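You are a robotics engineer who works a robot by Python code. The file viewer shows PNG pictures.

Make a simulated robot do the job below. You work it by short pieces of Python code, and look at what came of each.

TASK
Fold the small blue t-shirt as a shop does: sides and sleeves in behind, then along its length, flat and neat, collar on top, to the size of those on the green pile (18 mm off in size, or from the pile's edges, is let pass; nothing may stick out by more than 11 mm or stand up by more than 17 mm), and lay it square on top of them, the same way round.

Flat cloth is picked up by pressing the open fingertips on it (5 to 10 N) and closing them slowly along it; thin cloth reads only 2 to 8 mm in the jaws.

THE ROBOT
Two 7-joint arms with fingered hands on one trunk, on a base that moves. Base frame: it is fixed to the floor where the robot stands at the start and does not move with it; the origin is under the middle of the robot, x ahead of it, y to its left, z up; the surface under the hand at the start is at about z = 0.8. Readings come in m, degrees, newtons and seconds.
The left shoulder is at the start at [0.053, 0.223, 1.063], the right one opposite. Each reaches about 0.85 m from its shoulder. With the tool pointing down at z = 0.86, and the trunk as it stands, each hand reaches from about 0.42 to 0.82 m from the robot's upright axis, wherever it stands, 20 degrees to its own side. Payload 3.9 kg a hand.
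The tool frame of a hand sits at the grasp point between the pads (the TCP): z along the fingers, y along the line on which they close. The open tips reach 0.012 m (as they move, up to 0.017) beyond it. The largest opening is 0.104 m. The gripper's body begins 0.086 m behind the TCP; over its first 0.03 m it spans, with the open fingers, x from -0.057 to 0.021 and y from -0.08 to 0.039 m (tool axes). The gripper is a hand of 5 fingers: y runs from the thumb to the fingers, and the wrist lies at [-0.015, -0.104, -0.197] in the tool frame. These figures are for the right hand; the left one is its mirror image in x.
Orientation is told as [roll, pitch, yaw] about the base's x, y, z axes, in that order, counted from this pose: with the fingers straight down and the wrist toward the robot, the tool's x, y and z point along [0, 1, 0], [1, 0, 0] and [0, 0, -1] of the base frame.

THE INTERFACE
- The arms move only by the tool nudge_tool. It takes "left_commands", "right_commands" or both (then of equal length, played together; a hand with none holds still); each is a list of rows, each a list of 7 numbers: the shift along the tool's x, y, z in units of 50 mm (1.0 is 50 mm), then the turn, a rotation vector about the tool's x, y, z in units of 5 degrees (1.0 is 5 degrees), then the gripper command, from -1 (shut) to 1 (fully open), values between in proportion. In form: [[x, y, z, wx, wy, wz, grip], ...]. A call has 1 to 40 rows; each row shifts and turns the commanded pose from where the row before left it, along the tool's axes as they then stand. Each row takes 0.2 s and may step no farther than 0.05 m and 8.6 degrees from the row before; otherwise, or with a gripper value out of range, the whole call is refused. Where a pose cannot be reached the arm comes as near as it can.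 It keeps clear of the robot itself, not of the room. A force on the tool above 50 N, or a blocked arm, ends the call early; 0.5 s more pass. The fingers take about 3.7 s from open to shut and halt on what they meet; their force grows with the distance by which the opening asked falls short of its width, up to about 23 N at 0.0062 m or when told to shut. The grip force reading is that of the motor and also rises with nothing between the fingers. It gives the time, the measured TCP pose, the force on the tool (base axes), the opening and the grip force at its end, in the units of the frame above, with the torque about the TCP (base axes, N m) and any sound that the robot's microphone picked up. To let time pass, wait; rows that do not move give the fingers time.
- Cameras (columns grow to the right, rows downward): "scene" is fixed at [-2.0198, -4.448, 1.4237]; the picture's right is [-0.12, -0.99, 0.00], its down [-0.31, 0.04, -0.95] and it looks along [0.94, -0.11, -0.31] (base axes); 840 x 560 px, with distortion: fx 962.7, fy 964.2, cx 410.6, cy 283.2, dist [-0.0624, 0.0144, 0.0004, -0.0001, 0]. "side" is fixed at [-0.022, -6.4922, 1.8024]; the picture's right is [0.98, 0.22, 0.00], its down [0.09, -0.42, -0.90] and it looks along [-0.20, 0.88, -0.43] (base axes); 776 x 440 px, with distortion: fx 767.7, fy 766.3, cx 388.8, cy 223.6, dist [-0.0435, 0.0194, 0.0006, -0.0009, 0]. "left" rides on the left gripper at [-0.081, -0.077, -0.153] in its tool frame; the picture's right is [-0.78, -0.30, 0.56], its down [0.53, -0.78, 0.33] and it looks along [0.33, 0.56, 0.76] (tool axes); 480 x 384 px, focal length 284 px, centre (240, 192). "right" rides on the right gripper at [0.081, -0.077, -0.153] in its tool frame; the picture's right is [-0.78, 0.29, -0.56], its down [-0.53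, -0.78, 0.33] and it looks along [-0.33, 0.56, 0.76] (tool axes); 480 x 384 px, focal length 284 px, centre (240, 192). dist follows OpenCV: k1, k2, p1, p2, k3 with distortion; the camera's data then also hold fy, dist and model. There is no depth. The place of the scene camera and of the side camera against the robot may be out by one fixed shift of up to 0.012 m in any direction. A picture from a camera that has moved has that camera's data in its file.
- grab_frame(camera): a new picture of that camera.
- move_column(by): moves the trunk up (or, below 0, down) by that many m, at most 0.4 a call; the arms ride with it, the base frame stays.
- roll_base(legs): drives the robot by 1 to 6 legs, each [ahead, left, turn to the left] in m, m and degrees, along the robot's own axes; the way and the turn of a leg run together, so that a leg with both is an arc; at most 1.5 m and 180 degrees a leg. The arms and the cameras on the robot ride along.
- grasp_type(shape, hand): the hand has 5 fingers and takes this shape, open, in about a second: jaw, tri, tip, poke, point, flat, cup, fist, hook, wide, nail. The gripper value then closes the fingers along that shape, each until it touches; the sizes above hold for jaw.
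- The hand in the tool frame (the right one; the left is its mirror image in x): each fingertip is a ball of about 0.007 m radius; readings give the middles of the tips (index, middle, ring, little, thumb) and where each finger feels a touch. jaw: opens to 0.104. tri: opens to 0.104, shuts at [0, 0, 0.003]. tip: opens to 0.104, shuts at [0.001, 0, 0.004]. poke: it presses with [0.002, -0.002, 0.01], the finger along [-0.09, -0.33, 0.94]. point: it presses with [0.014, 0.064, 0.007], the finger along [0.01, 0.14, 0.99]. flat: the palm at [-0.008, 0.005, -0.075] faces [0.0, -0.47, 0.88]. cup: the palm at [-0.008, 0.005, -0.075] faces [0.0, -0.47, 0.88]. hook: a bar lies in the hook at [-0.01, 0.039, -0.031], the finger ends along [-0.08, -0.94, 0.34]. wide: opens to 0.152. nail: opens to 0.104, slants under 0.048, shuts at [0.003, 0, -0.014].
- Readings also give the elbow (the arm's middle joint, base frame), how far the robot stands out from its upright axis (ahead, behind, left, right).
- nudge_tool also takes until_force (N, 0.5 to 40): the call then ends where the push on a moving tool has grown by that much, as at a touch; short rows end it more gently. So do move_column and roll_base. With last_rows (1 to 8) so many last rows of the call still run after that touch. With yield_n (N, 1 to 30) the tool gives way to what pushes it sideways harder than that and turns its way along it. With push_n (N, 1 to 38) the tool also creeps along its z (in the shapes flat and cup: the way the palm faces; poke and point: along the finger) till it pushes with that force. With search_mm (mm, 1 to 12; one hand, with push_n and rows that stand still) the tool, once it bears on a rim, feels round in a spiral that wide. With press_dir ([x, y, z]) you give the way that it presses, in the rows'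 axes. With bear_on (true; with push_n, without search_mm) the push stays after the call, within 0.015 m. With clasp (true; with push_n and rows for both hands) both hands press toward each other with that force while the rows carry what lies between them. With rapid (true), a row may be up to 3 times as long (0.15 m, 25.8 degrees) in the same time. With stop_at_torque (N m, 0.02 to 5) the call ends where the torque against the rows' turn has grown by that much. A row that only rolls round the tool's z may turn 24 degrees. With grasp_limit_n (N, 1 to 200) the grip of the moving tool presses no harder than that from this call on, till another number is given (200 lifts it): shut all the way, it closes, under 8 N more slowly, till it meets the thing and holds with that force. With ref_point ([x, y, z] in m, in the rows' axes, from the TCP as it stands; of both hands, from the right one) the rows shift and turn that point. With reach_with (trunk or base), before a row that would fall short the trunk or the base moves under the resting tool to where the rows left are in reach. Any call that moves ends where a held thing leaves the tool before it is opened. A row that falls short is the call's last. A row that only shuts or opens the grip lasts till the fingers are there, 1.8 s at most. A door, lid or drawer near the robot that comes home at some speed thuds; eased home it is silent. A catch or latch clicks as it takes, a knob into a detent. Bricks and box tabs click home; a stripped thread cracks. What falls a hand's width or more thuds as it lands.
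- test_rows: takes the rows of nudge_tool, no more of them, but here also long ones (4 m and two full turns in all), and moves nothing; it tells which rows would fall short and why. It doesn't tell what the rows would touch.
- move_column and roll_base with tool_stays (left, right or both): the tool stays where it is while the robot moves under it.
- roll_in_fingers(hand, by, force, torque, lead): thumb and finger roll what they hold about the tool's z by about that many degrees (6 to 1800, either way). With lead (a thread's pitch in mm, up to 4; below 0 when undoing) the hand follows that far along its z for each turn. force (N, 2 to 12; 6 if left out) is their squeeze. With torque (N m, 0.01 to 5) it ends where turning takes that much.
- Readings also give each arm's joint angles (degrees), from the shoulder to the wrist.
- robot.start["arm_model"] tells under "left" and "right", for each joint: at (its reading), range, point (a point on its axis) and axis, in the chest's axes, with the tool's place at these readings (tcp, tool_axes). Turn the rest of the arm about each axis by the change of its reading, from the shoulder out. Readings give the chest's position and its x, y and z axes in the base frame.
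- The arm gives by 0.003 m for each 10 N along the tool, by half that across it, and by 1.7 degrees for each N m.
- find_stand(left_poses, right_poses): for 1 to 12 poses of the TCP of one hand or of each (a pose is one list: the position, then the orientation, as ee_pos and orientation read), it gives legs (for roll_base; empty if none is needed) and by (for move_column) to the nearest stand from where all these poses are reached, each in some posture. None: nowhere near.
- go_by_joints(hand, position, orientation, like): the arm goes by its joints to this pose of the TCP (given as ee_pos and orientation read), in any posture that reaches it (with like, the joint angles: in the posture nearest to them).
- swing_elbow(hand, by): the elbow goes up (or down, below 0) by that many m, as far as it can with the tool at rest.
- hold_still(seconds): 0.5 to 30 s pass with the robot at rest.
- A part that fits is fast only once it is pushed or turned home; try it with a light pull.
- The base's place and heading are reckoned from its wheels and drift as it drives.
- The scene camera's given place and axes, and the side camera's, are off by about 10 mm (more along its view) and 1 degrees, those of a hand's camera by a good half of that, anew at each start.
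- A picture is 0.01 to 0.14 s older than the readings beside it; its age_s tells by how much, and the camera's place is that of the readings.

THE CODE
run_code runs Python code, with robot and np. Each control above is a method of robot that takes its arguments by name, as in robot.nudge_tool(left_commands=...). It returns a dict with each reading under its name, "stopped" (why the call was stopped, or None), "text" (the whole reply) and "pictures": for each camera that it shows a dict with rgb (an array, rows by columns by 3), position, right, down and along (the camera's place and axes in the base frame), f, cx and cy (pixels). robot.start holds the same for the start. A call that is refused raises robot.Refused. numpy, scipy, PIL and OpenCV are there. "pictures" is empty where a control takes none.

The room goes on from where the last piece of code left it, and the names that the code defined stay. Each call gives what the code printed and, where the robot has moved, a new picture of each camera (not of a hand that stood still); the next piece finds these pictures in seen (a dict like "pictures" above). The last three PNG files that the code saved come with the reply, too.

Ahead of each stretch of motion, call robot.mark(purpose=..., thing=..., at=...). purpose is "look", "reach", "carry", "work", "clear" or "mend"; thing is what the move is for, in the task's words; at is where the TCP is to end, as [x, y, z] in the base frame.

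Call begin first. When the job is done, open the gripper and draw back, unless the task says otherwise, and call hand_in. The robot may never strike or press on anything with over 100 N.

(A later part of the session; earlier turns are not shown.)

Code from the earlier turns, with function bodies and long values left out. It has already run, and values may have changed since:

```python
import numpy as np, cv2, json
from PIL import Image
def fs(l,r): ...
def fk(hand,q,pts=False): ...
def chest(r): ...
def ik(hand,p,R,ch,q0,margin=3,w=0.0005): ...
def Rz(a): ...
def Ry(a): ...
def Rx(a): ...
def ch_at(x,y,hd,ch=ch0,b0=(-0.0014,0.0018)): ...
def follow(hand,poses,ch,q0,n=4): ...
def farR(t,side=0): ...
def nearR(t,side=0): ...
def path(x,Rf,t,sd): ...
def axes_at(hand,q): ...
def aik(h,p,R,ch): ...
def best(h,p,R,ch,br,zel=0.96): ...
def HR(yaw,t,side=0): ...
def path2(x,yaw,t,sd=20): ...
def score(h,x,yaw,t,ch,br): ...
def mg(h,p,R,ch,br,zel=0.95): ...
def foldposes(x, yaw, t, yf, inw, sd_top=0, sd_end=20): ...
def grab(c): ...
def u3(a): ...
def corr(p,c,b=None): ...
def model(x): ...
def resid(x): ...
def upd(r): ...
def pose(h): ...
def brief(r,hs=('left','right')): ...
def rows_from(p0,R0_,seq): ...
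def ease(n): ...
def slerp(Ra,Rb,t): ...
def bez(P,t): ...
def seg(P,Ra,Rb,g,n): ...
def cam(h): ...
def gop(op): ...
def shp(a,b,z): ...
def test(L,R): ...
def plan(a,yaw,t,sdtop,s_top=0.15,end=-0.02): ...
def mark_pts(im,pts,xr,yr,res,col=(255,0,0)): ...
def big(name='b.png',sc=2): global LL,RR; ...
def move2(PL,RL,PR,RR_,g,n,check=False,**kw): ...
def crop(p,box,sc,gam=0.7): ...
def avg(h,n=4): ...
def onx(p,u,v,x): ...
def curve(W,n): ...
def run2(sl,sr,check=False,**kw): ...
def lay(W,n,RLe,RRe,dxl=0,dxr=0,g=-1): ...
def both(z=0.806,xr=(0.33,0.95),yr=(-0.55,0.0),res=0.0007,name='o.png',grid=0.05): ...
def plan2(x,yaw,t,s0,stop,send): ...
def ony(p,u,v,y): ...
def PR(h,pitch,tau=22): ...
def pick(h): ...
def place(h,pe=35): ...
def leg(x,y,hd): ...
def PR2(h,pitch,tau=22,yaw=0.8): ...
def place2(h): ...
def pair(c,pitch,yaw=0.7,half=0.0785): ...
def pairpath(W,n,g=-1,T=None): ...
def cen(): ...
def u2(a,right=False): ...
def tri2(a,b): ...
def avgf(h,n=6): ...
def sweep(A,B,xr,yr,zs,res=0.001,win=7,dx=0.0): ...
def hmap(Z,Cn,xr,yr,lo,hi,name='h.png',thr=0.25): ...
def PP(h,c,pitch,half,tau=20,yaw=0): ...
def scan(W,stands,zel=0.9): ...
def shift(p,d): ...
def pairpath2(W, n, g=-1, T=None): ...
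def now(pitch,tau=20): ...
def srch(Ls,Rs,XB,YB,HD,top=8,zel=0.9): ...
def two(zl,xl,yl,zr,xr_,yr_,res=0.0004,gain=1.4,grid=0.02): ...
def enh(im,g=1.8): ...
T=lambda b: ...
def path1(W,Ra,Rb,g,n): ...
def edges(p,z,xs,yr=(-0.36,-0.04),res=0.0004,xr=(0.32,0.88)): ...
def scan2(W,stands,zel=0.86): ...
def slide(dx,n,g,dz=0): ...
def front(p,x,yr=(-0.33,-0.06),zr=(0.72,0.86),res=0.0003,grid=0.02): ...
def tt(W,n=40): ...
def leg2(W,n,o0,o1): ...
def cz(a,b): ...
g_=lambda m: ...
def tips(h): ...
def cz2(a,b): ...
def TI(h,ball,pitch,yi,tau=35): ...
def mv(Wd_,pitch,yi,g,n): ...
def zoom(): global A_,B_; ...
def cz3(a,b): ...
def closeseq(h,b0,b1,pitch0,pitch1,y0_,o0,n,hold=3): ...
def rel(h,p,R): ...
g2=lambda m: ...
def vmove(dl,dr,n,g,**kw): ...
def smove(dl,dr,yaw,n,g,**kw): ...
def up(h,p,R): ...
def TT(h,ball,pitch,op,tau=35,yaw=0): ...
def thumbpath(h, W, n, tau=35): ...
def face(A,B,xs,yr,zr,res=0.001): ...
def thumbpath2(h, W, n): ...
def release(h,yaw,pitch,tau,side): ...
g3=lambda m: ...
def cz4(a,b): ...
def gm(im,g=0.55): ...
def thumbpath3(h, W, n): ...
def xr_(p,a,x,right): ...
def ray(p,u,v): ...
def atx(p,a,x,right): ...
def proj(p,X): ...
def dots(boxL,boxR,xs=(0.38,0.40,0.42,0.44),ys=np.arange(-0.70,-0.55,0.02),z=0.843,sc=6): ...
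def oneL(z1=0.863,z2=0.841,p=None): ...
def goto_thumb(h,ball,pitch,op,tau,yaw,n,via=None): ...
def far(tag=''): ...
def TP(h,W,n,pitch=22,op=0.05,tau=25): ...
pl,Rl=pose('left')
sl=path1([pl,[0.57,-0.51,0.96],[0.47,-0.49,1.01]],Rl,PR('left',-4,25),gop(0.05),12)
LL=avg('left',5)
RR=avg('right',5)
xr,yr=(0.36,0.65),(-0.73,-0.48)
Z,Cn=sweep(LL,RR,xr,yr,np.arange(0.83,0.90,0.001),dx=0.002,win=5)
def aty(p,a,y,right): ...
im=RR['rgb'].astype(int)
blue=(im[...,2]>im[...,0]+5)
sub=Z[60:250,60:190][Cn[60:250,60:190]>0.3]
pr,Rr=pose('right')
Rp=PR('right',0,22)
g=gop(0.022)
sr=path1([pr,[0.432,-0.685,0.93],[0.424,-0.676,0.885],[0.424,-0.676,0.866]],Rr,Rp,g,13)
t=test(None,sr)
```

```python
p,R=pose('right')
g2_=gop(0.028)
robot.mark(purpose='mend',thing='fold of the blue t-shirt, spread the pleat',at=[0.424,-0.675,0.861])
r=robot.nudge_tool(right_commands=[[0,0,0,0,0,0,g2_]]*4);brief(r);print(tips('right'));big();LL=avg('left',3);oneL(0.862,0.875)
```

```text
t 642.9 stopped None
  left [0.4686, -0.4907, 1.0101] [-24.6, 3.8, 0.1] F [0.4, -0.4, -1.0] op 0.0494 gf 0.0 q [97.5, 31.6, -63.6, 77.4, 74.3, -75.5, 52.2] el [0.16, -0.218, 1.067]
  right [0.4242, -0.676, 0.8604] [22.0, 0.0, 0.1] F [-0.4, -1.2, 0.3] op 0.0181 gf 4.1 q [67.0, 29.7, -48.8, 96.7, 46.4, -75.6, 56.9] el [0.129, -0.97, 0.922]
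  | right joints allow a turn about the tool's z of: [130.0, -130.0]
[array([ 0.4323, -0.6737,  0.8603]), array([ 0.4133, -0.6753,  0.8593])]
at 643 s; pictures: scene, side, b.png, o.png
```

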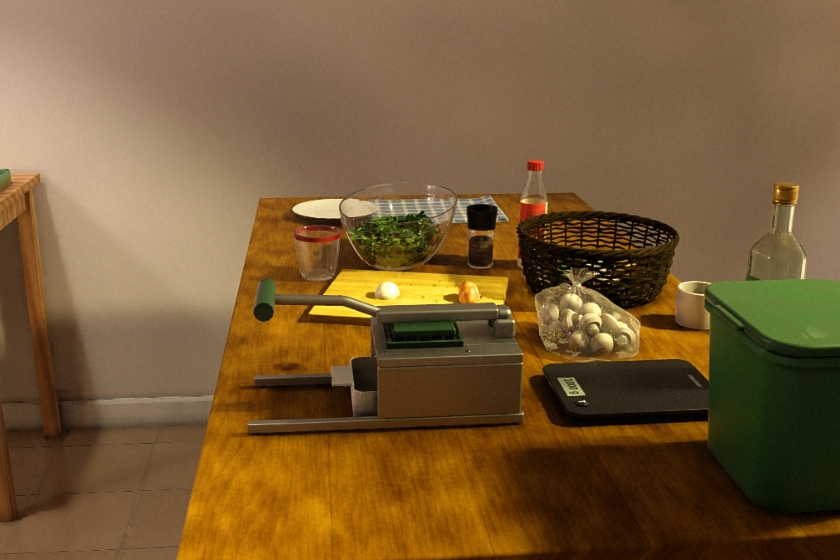

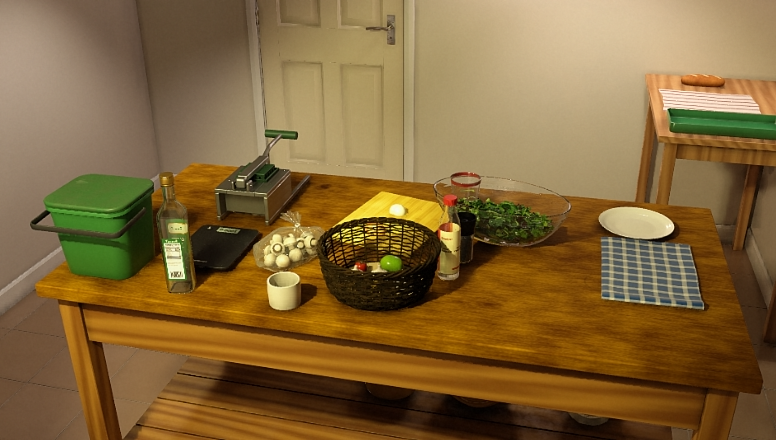

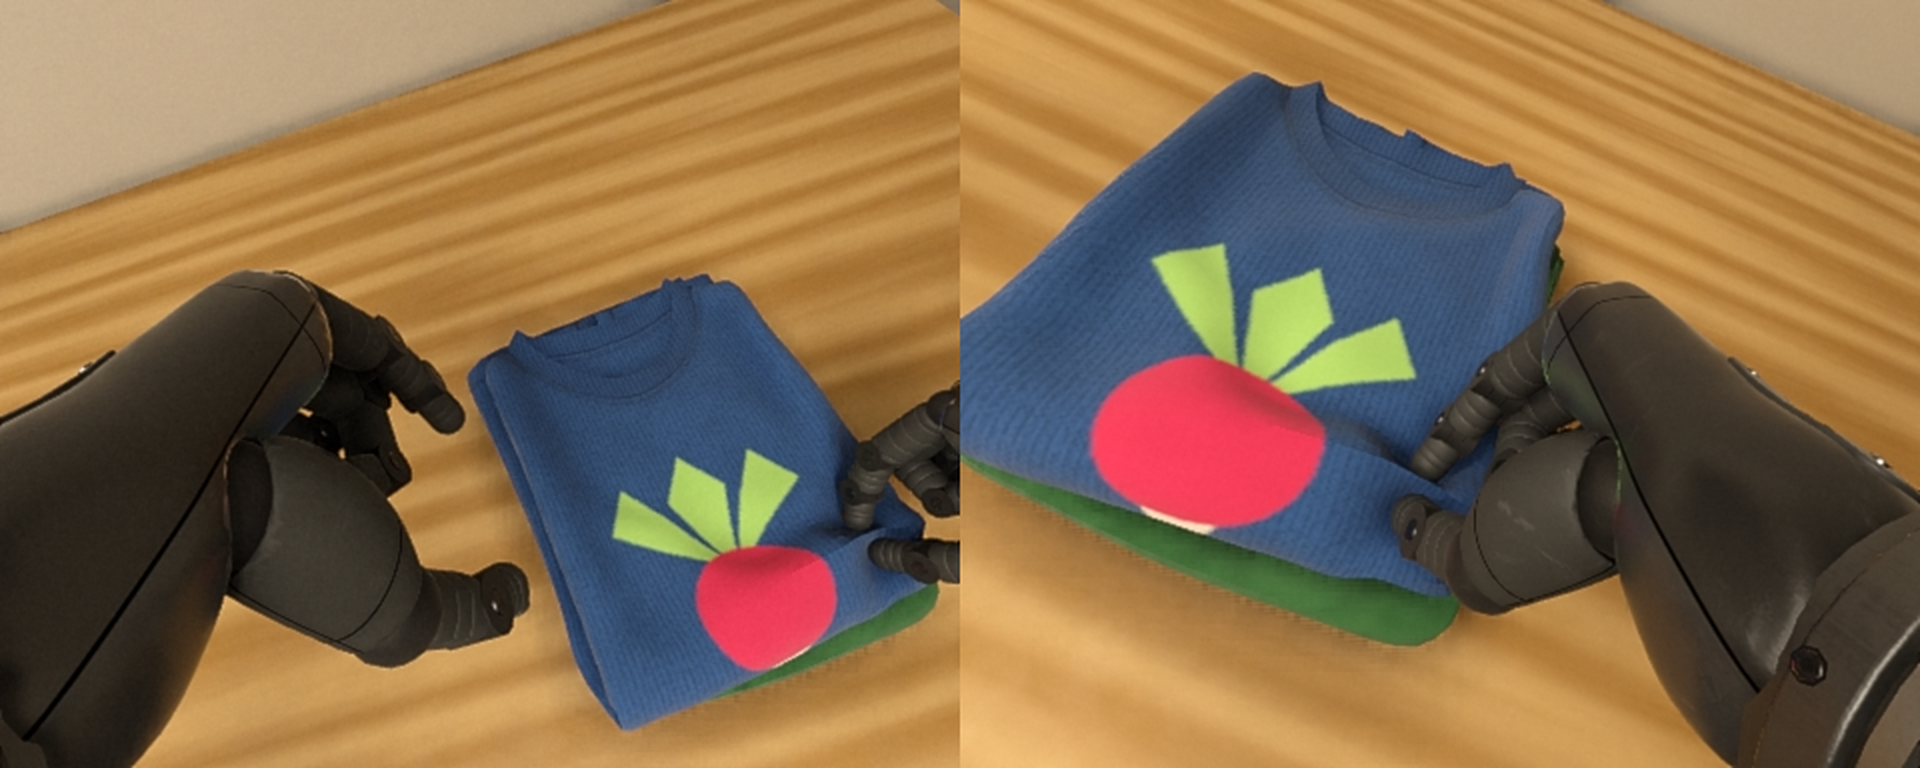

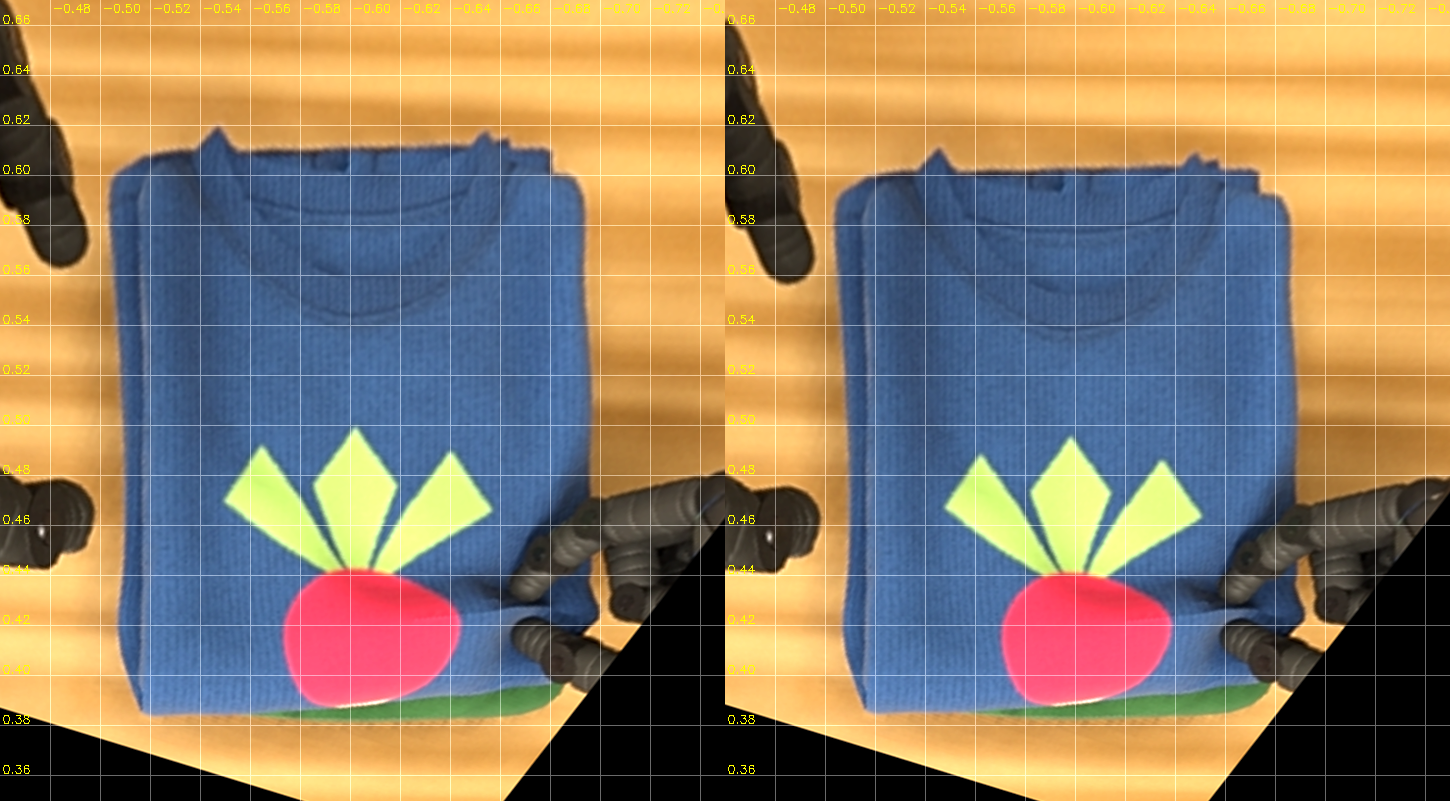

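```python
p,R=pose('right');g=gop(0.05)
up=lambda dz,dx=0,dy=0:[*map(float,R.T@np.array([dx,dy,dz])/0.05),0,0,0,g]
rows=[up(0),up(0),up(0.002),up(0.005),up(0.008),up(0.01),up(0.012),up(0.012),up(0.008)]
robot.mark(purpose='mend',thing='fold of the blue t-shirt, spread the pleat',at=[0.424,-0.676,0.917])
r=robot.nudge_tool(right_commands=rows);brief(r);print(tips('right'));big();LL=avg('left',3);RR=avg('right',3)
two(0.862,(0.35,0.67),(-0.75,-0.46),0.868,(0.35,0.67),(-0.75,-0.46))
Z,Cn=sweep(LL,RR,xr,yr,np.arange(0.83,0.90,0.001),dx=0.002,win=5);hmap(Z,Cn,xr,yr,0.84,0.89)
```

```text
t 646.1 stopped None
  left [0.4688, -0.4904, 1.0099] [-24.6, 3.8, 0.1] F [0.3, -0.6, -1.1] op 0.0494 gf 0.0 q [97.5, 31.6, -63.6, 77.4, 74.3, -75.5, 52.2] el [0.16, -0.218, 1.067]
  right [0.424, -0.6751, 0.9169] [22.0, 0.0, 0.1] F [-0.5, -0.9, -0.8] op 0.05 gf 0.0 q [73.0, 28.4, -46.6, 96.7, 50.0, -82.0, 57.0] el [0.145, -0.964, 0.948]
  | right joints allow a turn about the tool's z of: [120.0, -130.0]
[array([ 0.4563, -0.6738,  0.9132]), array([ 0.3903, -0.6734,  0.9134])]
at 646 s; pictures: scene, right, side, b.png, o.png, h.png
```

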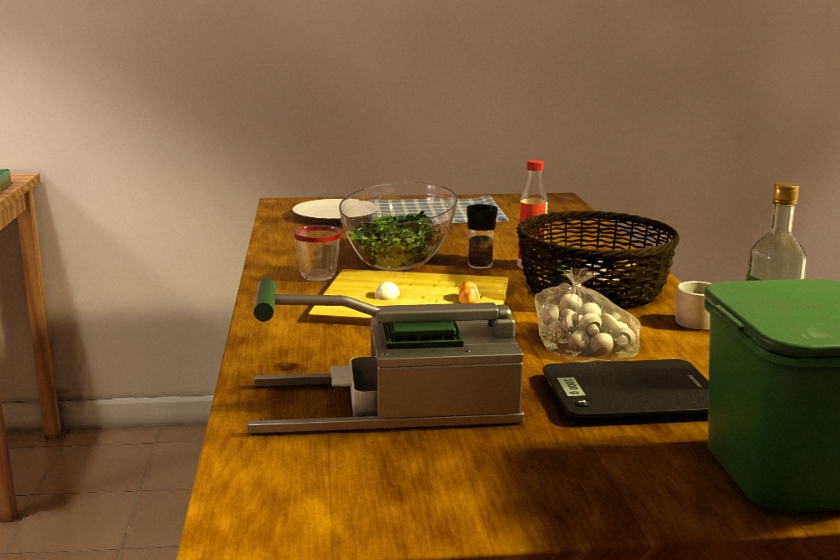

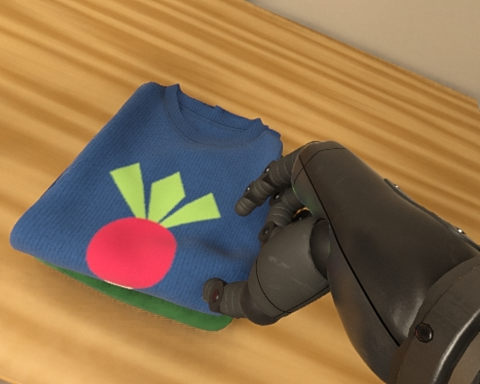

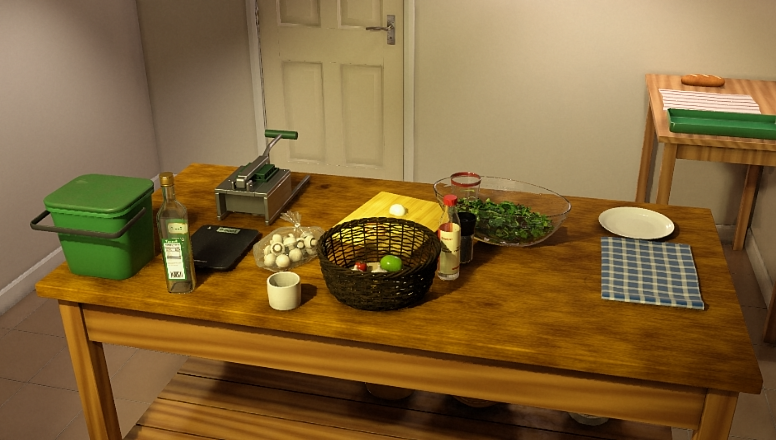

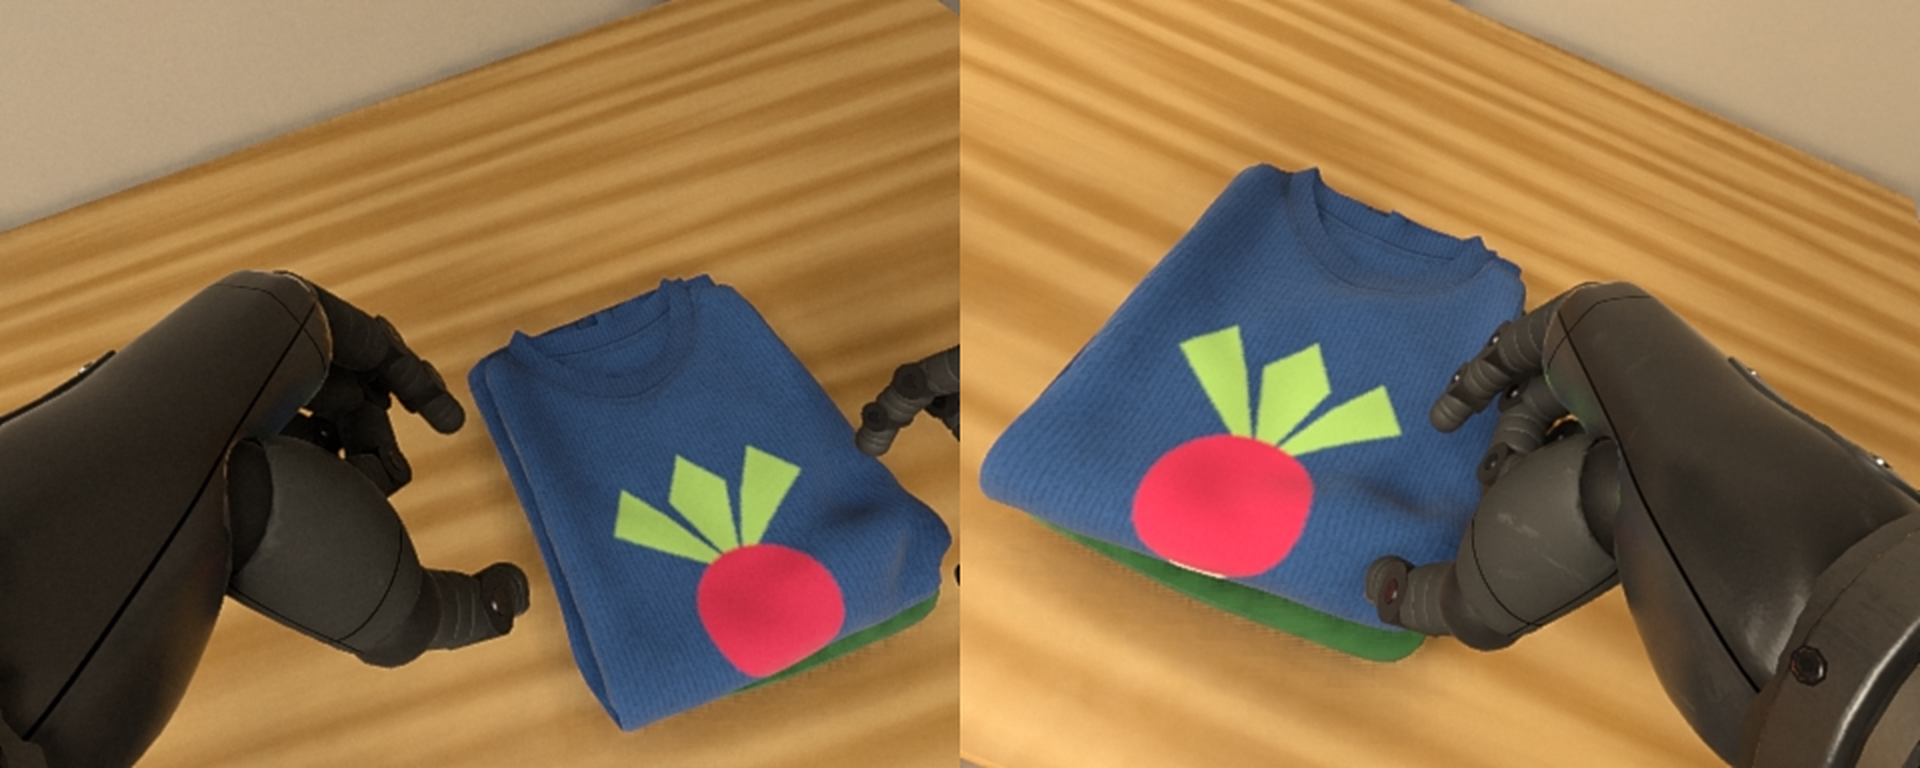

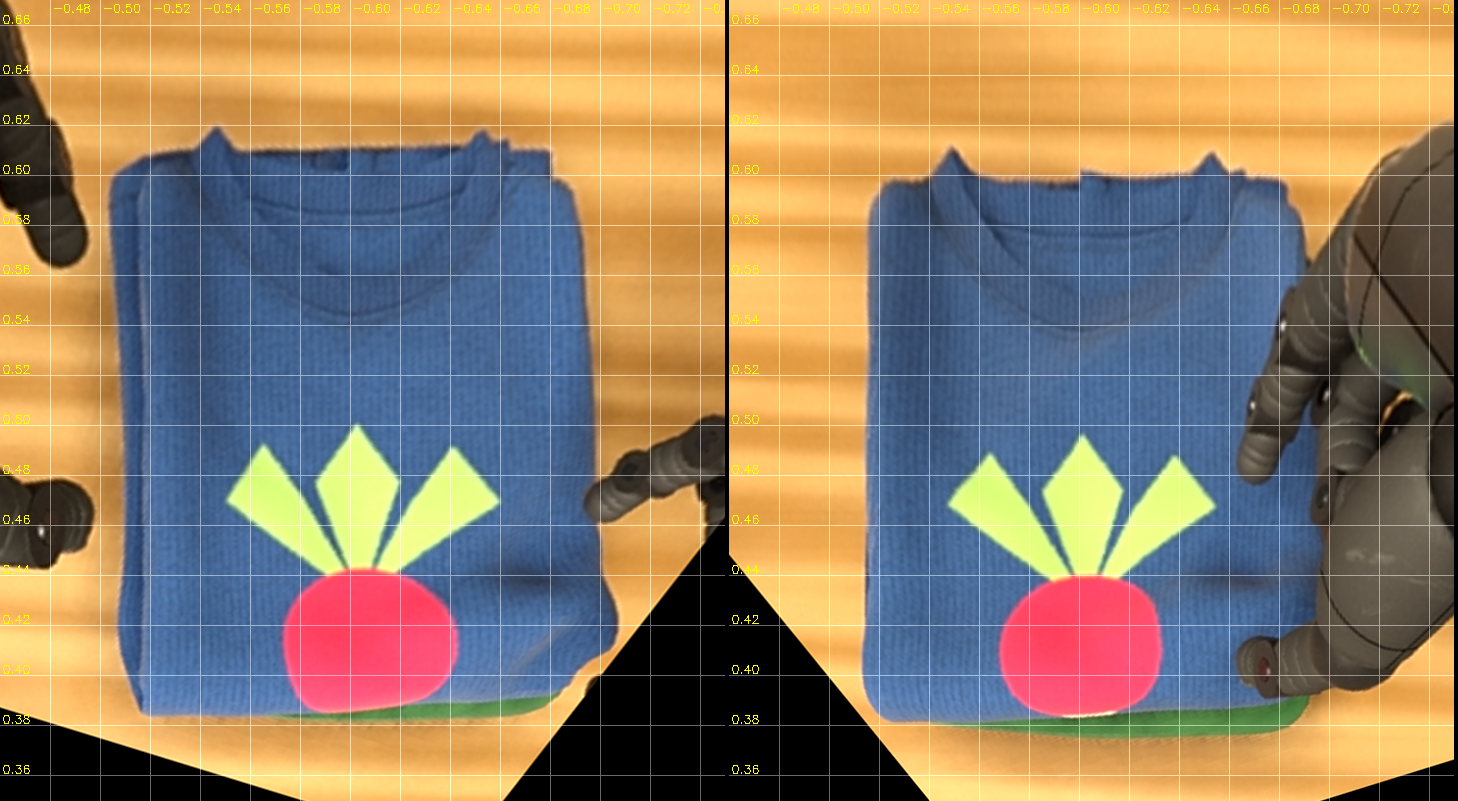

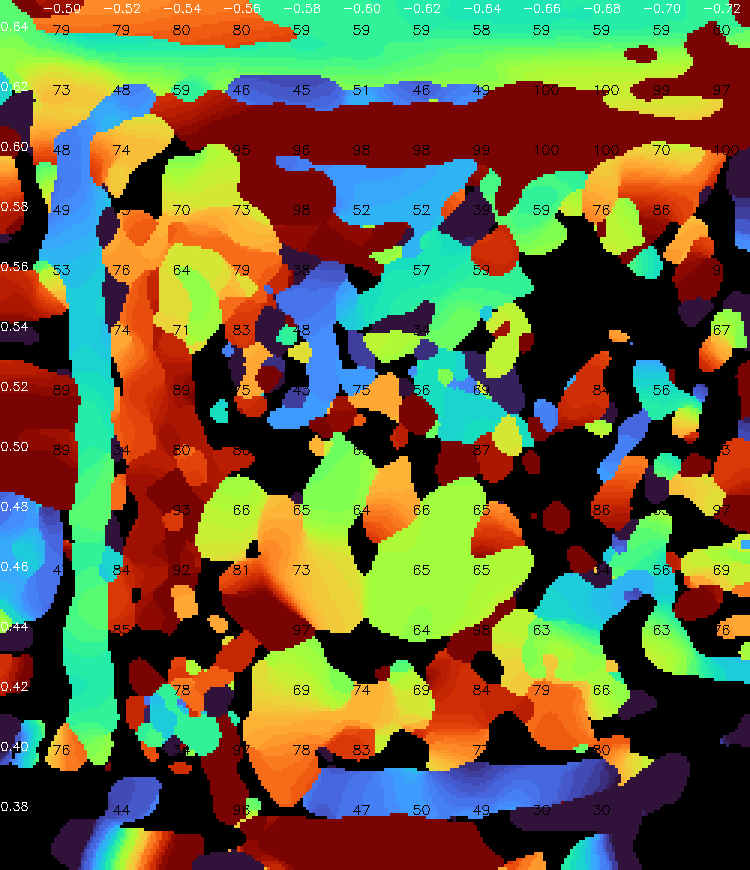

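```python
g=gop(0.05)
bl=np.array([0.585,-0.542,0.856]);br=np.array([0.588,-0.678,0.856])
pl,Rl=pose('left');pr,Rr=pose('right')
el,Rel=TT('left',bl,22,0.05,25,0);er,Rer=TT('right',br,22,0.05,25,0)
def approach(p,R,e,Re,via,n):
    s=path1([p,via,e+[0,0,0.022]],R,Re,g,n)
    return s+[(e+[0,0,dz],Re,g) for dz in (0.015,0.008,0.003,0.0,0.0)]
sl=approach(pl,Rl,el,Rel,el+[-0.04,0.012,0.06],11);sr=approach(pr,Rr,er,Rer,er+[-0.07,0,0.055],11)
sl+=[(el+np.array([0.006,0.008,-0.0005])*t,Rel,g) for t in ease(8)]
sr+=[(er+np.array([0.011,0.008,-0.0008])*t,Rer,g) for t in ease(8)]
robot.mark(purpose='mend',thing='top half of the blue t-shirt',at=[float(v) for v in sr[-1][0]])
r=run2(sl,sr);print(tips('left'),tips('right'));big();far()
```

```text
t 651.4 stopped None
  left [0.6201, -0.5329, 0.8708] [-25.0, -22.1, -0.1] F [-0.7, -1.9, 1.0] op 0.0498 gf 0.1 q [83.2, 15.7, -67.9, 48.4, 54.7, -29.9, 39.8] el [0.183, -0.304, 0.986]
  right [0.6289, -0.6721, 0.871] [25.0, -21.9, 0.0] F [-1.4, -0.4, -0.8] op 0.0502 gf 0.1 q [77.4, 10.7, -46.5, 44.4, 47.5, -35.7, 25.5] el [0.18, -0.867, 0.959]
  | left joints allow a turn about the tool's z of: [0.0, -60.0]
  | right joints allow a turn about the tool's z of: [60.0, 0.0]
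[array([ 0.6507, -0.5345,  0.8794]), array([ 0.5896, -0.534 ,  0.857 ])] [array([ 0.6602, -0.6706,  0.8797]), array([ 0.5989, -0.6702,  0.8553])]
at 652 s; pictures: scene, right, left, side, b.png, o.png
```

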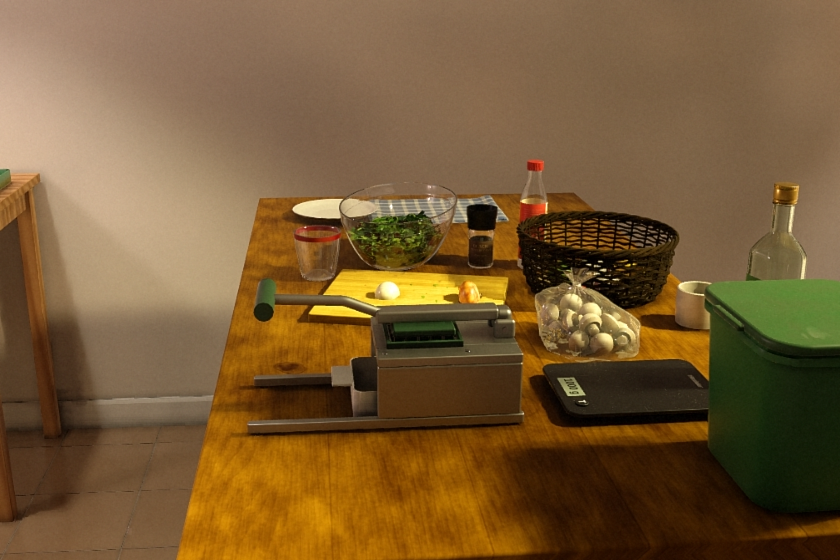

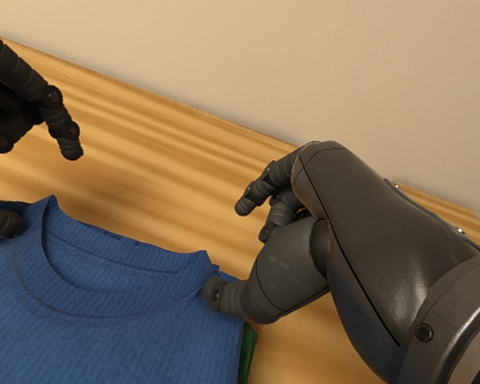

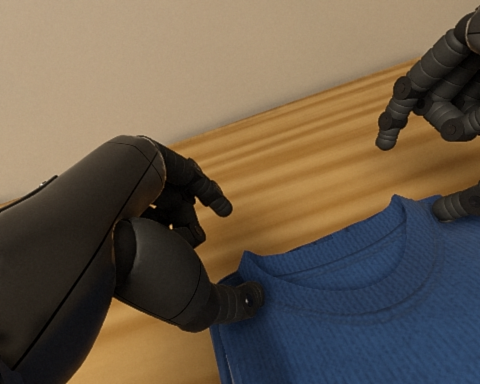

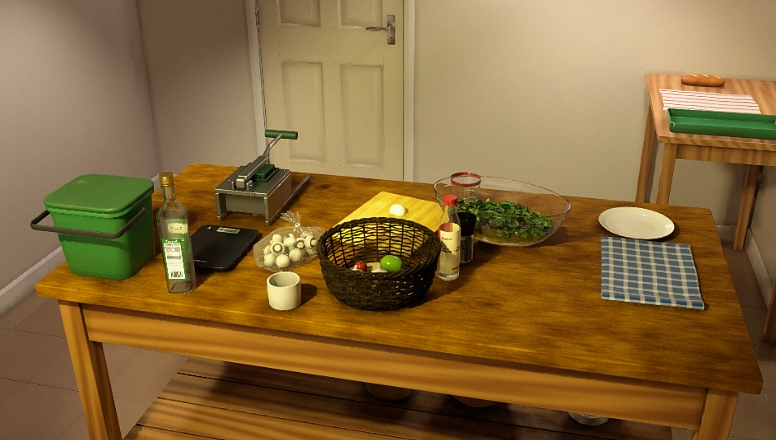

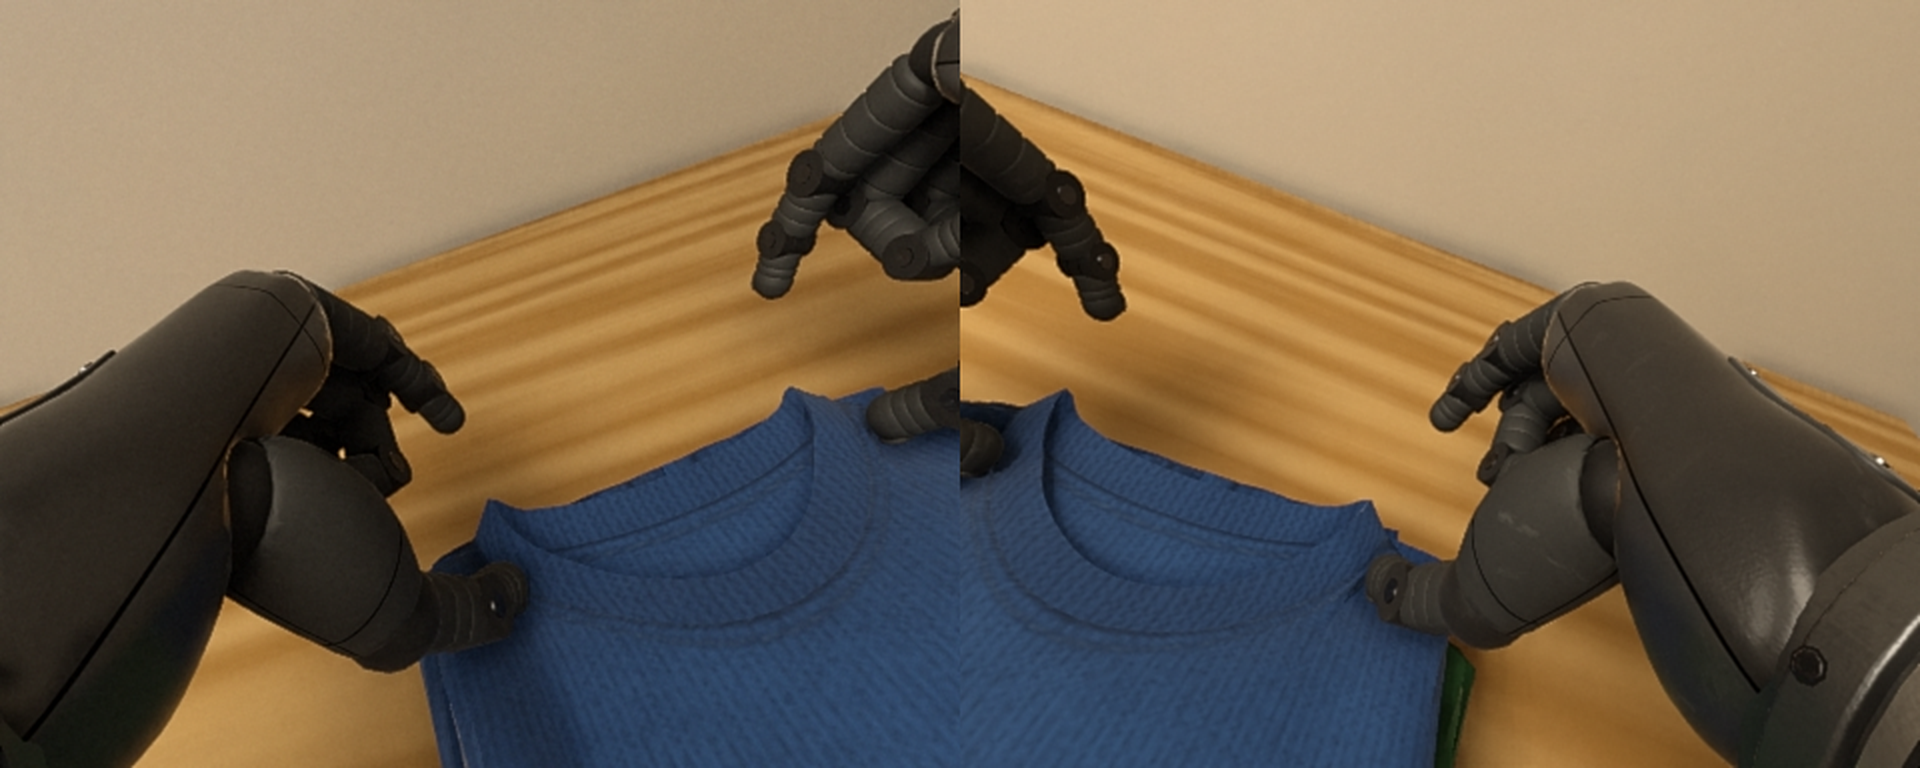

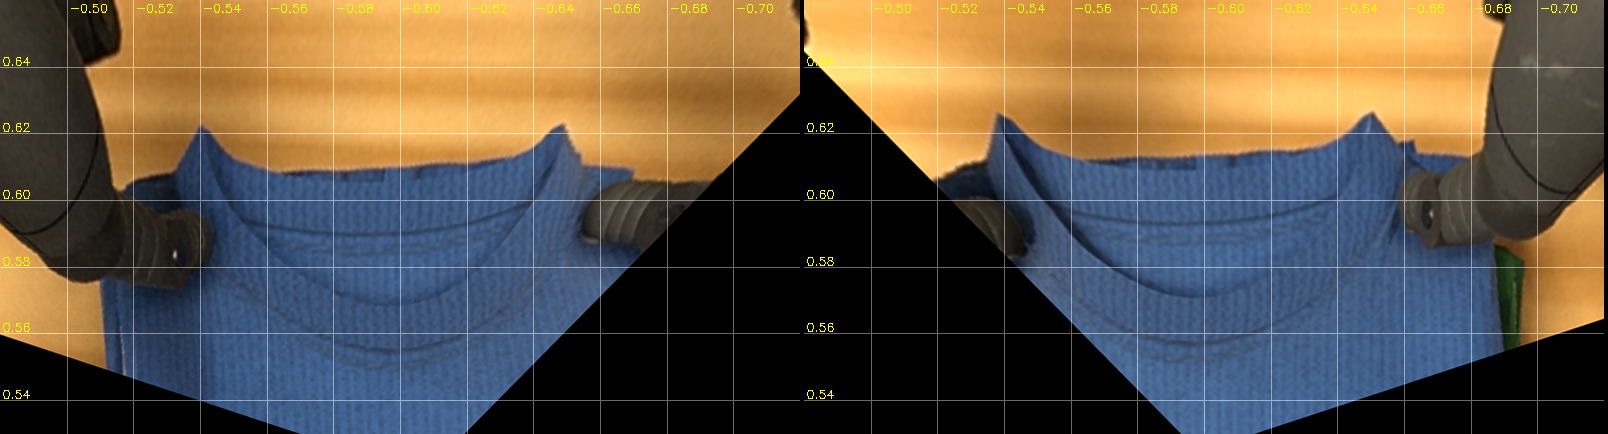

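```python
r=vmove([0.003,0.001,0.0],[0.005,0.0005,0.0],5,gop(0.05));print(tips('left'),tips('right'));big();far();Image.open('o.png').save('a.png')
pl,Rl=pose('left');pr,Rr=pose('right')
sl=[(pl+[0,0,dz],Rl,g) for dz in (0.003,0.009,0.018)];sr=[(pr+[0,0,dz],Rr,g) for dz in (0.003,0.009,0.018)]
sl+=path1([pl+[0,0,0.018],[0.61,-0.527,0.925],[0.56,-0.51,0.97],[0.47,-0.49,1.01]],Rl,PR('left',-4,25),g,12)
sr+=path1([pr+[0,0,0.018],[0.615,-0.68,0.925],[0.56,-0.70,0.97],[0.47,-0.72,1.01]],Rr,PR('right',-4,25),g,12)
robot.mark(purpose='reach',thing='fold of the blue t-shirt',at=[0.47,-0.72,1.01])
r=run2(sl,sr);big();LL=avg('left',5);RR=avg('right',5)
two(0.862,(0.35,0.67),(-0.75,-0.46),0.862,(0.35,0.67),(-0.75,-0.46))
Z,Cn=sweep(LL,RR,xr,yr,np.arange(0.83,0.90,0.001),dx=0.002,win=5);hmap(Z,Cn,xr,yr,0.84,0.89)
```

```text
t 653.7 stopped None
  left [0.623, -0.5317, 0.8708] [-25.0, -22.0, -0.1] F [-1.9, -1.4, 1.5] op 0.0498 gf 0.0 q [83.5, 15.1, -67.8, 46.8, 56.1, -29.7, 38.1] el [0.184, -0.308, 0.988]
  right [0.634, -0.6717, 0.8708] [25.0, -21.8, 0.0] F [-1.3, 0.1, 0.0] op 0.0502 gf 0.0 q [78.4, 9.5, -46.3, 41.1, 49.1, -34.8, 23.0] el [0.183, -0.861, 0.965]
  | left joints allow a turn about the tool's z of: [0.0, -60.0]
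  | right joints allow a turn about the tool's z of: [50.0, 0.0]
[array([ 0.6536, -0.5333,  0.8793]), array([ 0.5931, -0.5328,  0.8555])] [array([ 0.6653, -0.6702,  0.8794]), array([ 0.604 , -0.6698,  0.8551])]
t 658.6 stopped None
  left [0.4702, -0.4904, 1.0091] [-24.8, 4.0, 0.2] F [0.7, -0.5, -0.8] op 0.0496 gf 0.1 q [97.9, 31.7, -64.4, 77.0, 74.9, -75.0, 52.2] el [0.16, -0.218, 1.068]
  right [0.4685, -0.7201, 1.0092] [25.1, 3.7, 0.1] F [-0.2, -0.9, -1.8] op 0.0503 gf 0.0 q [86.4, 26.7, -42.4, 78.0, 61.6, -86.7, 46.2] el [0.168, -0.956, 1.014]
  | left joints allow a turn about the tool's z of: [90.0, -80.0]
  | right joints allow a turn about the tool's z of: [90.0, -90.0]
at 659 s; pictures: scene, right, left, side, b.png, o.png, h.png
```

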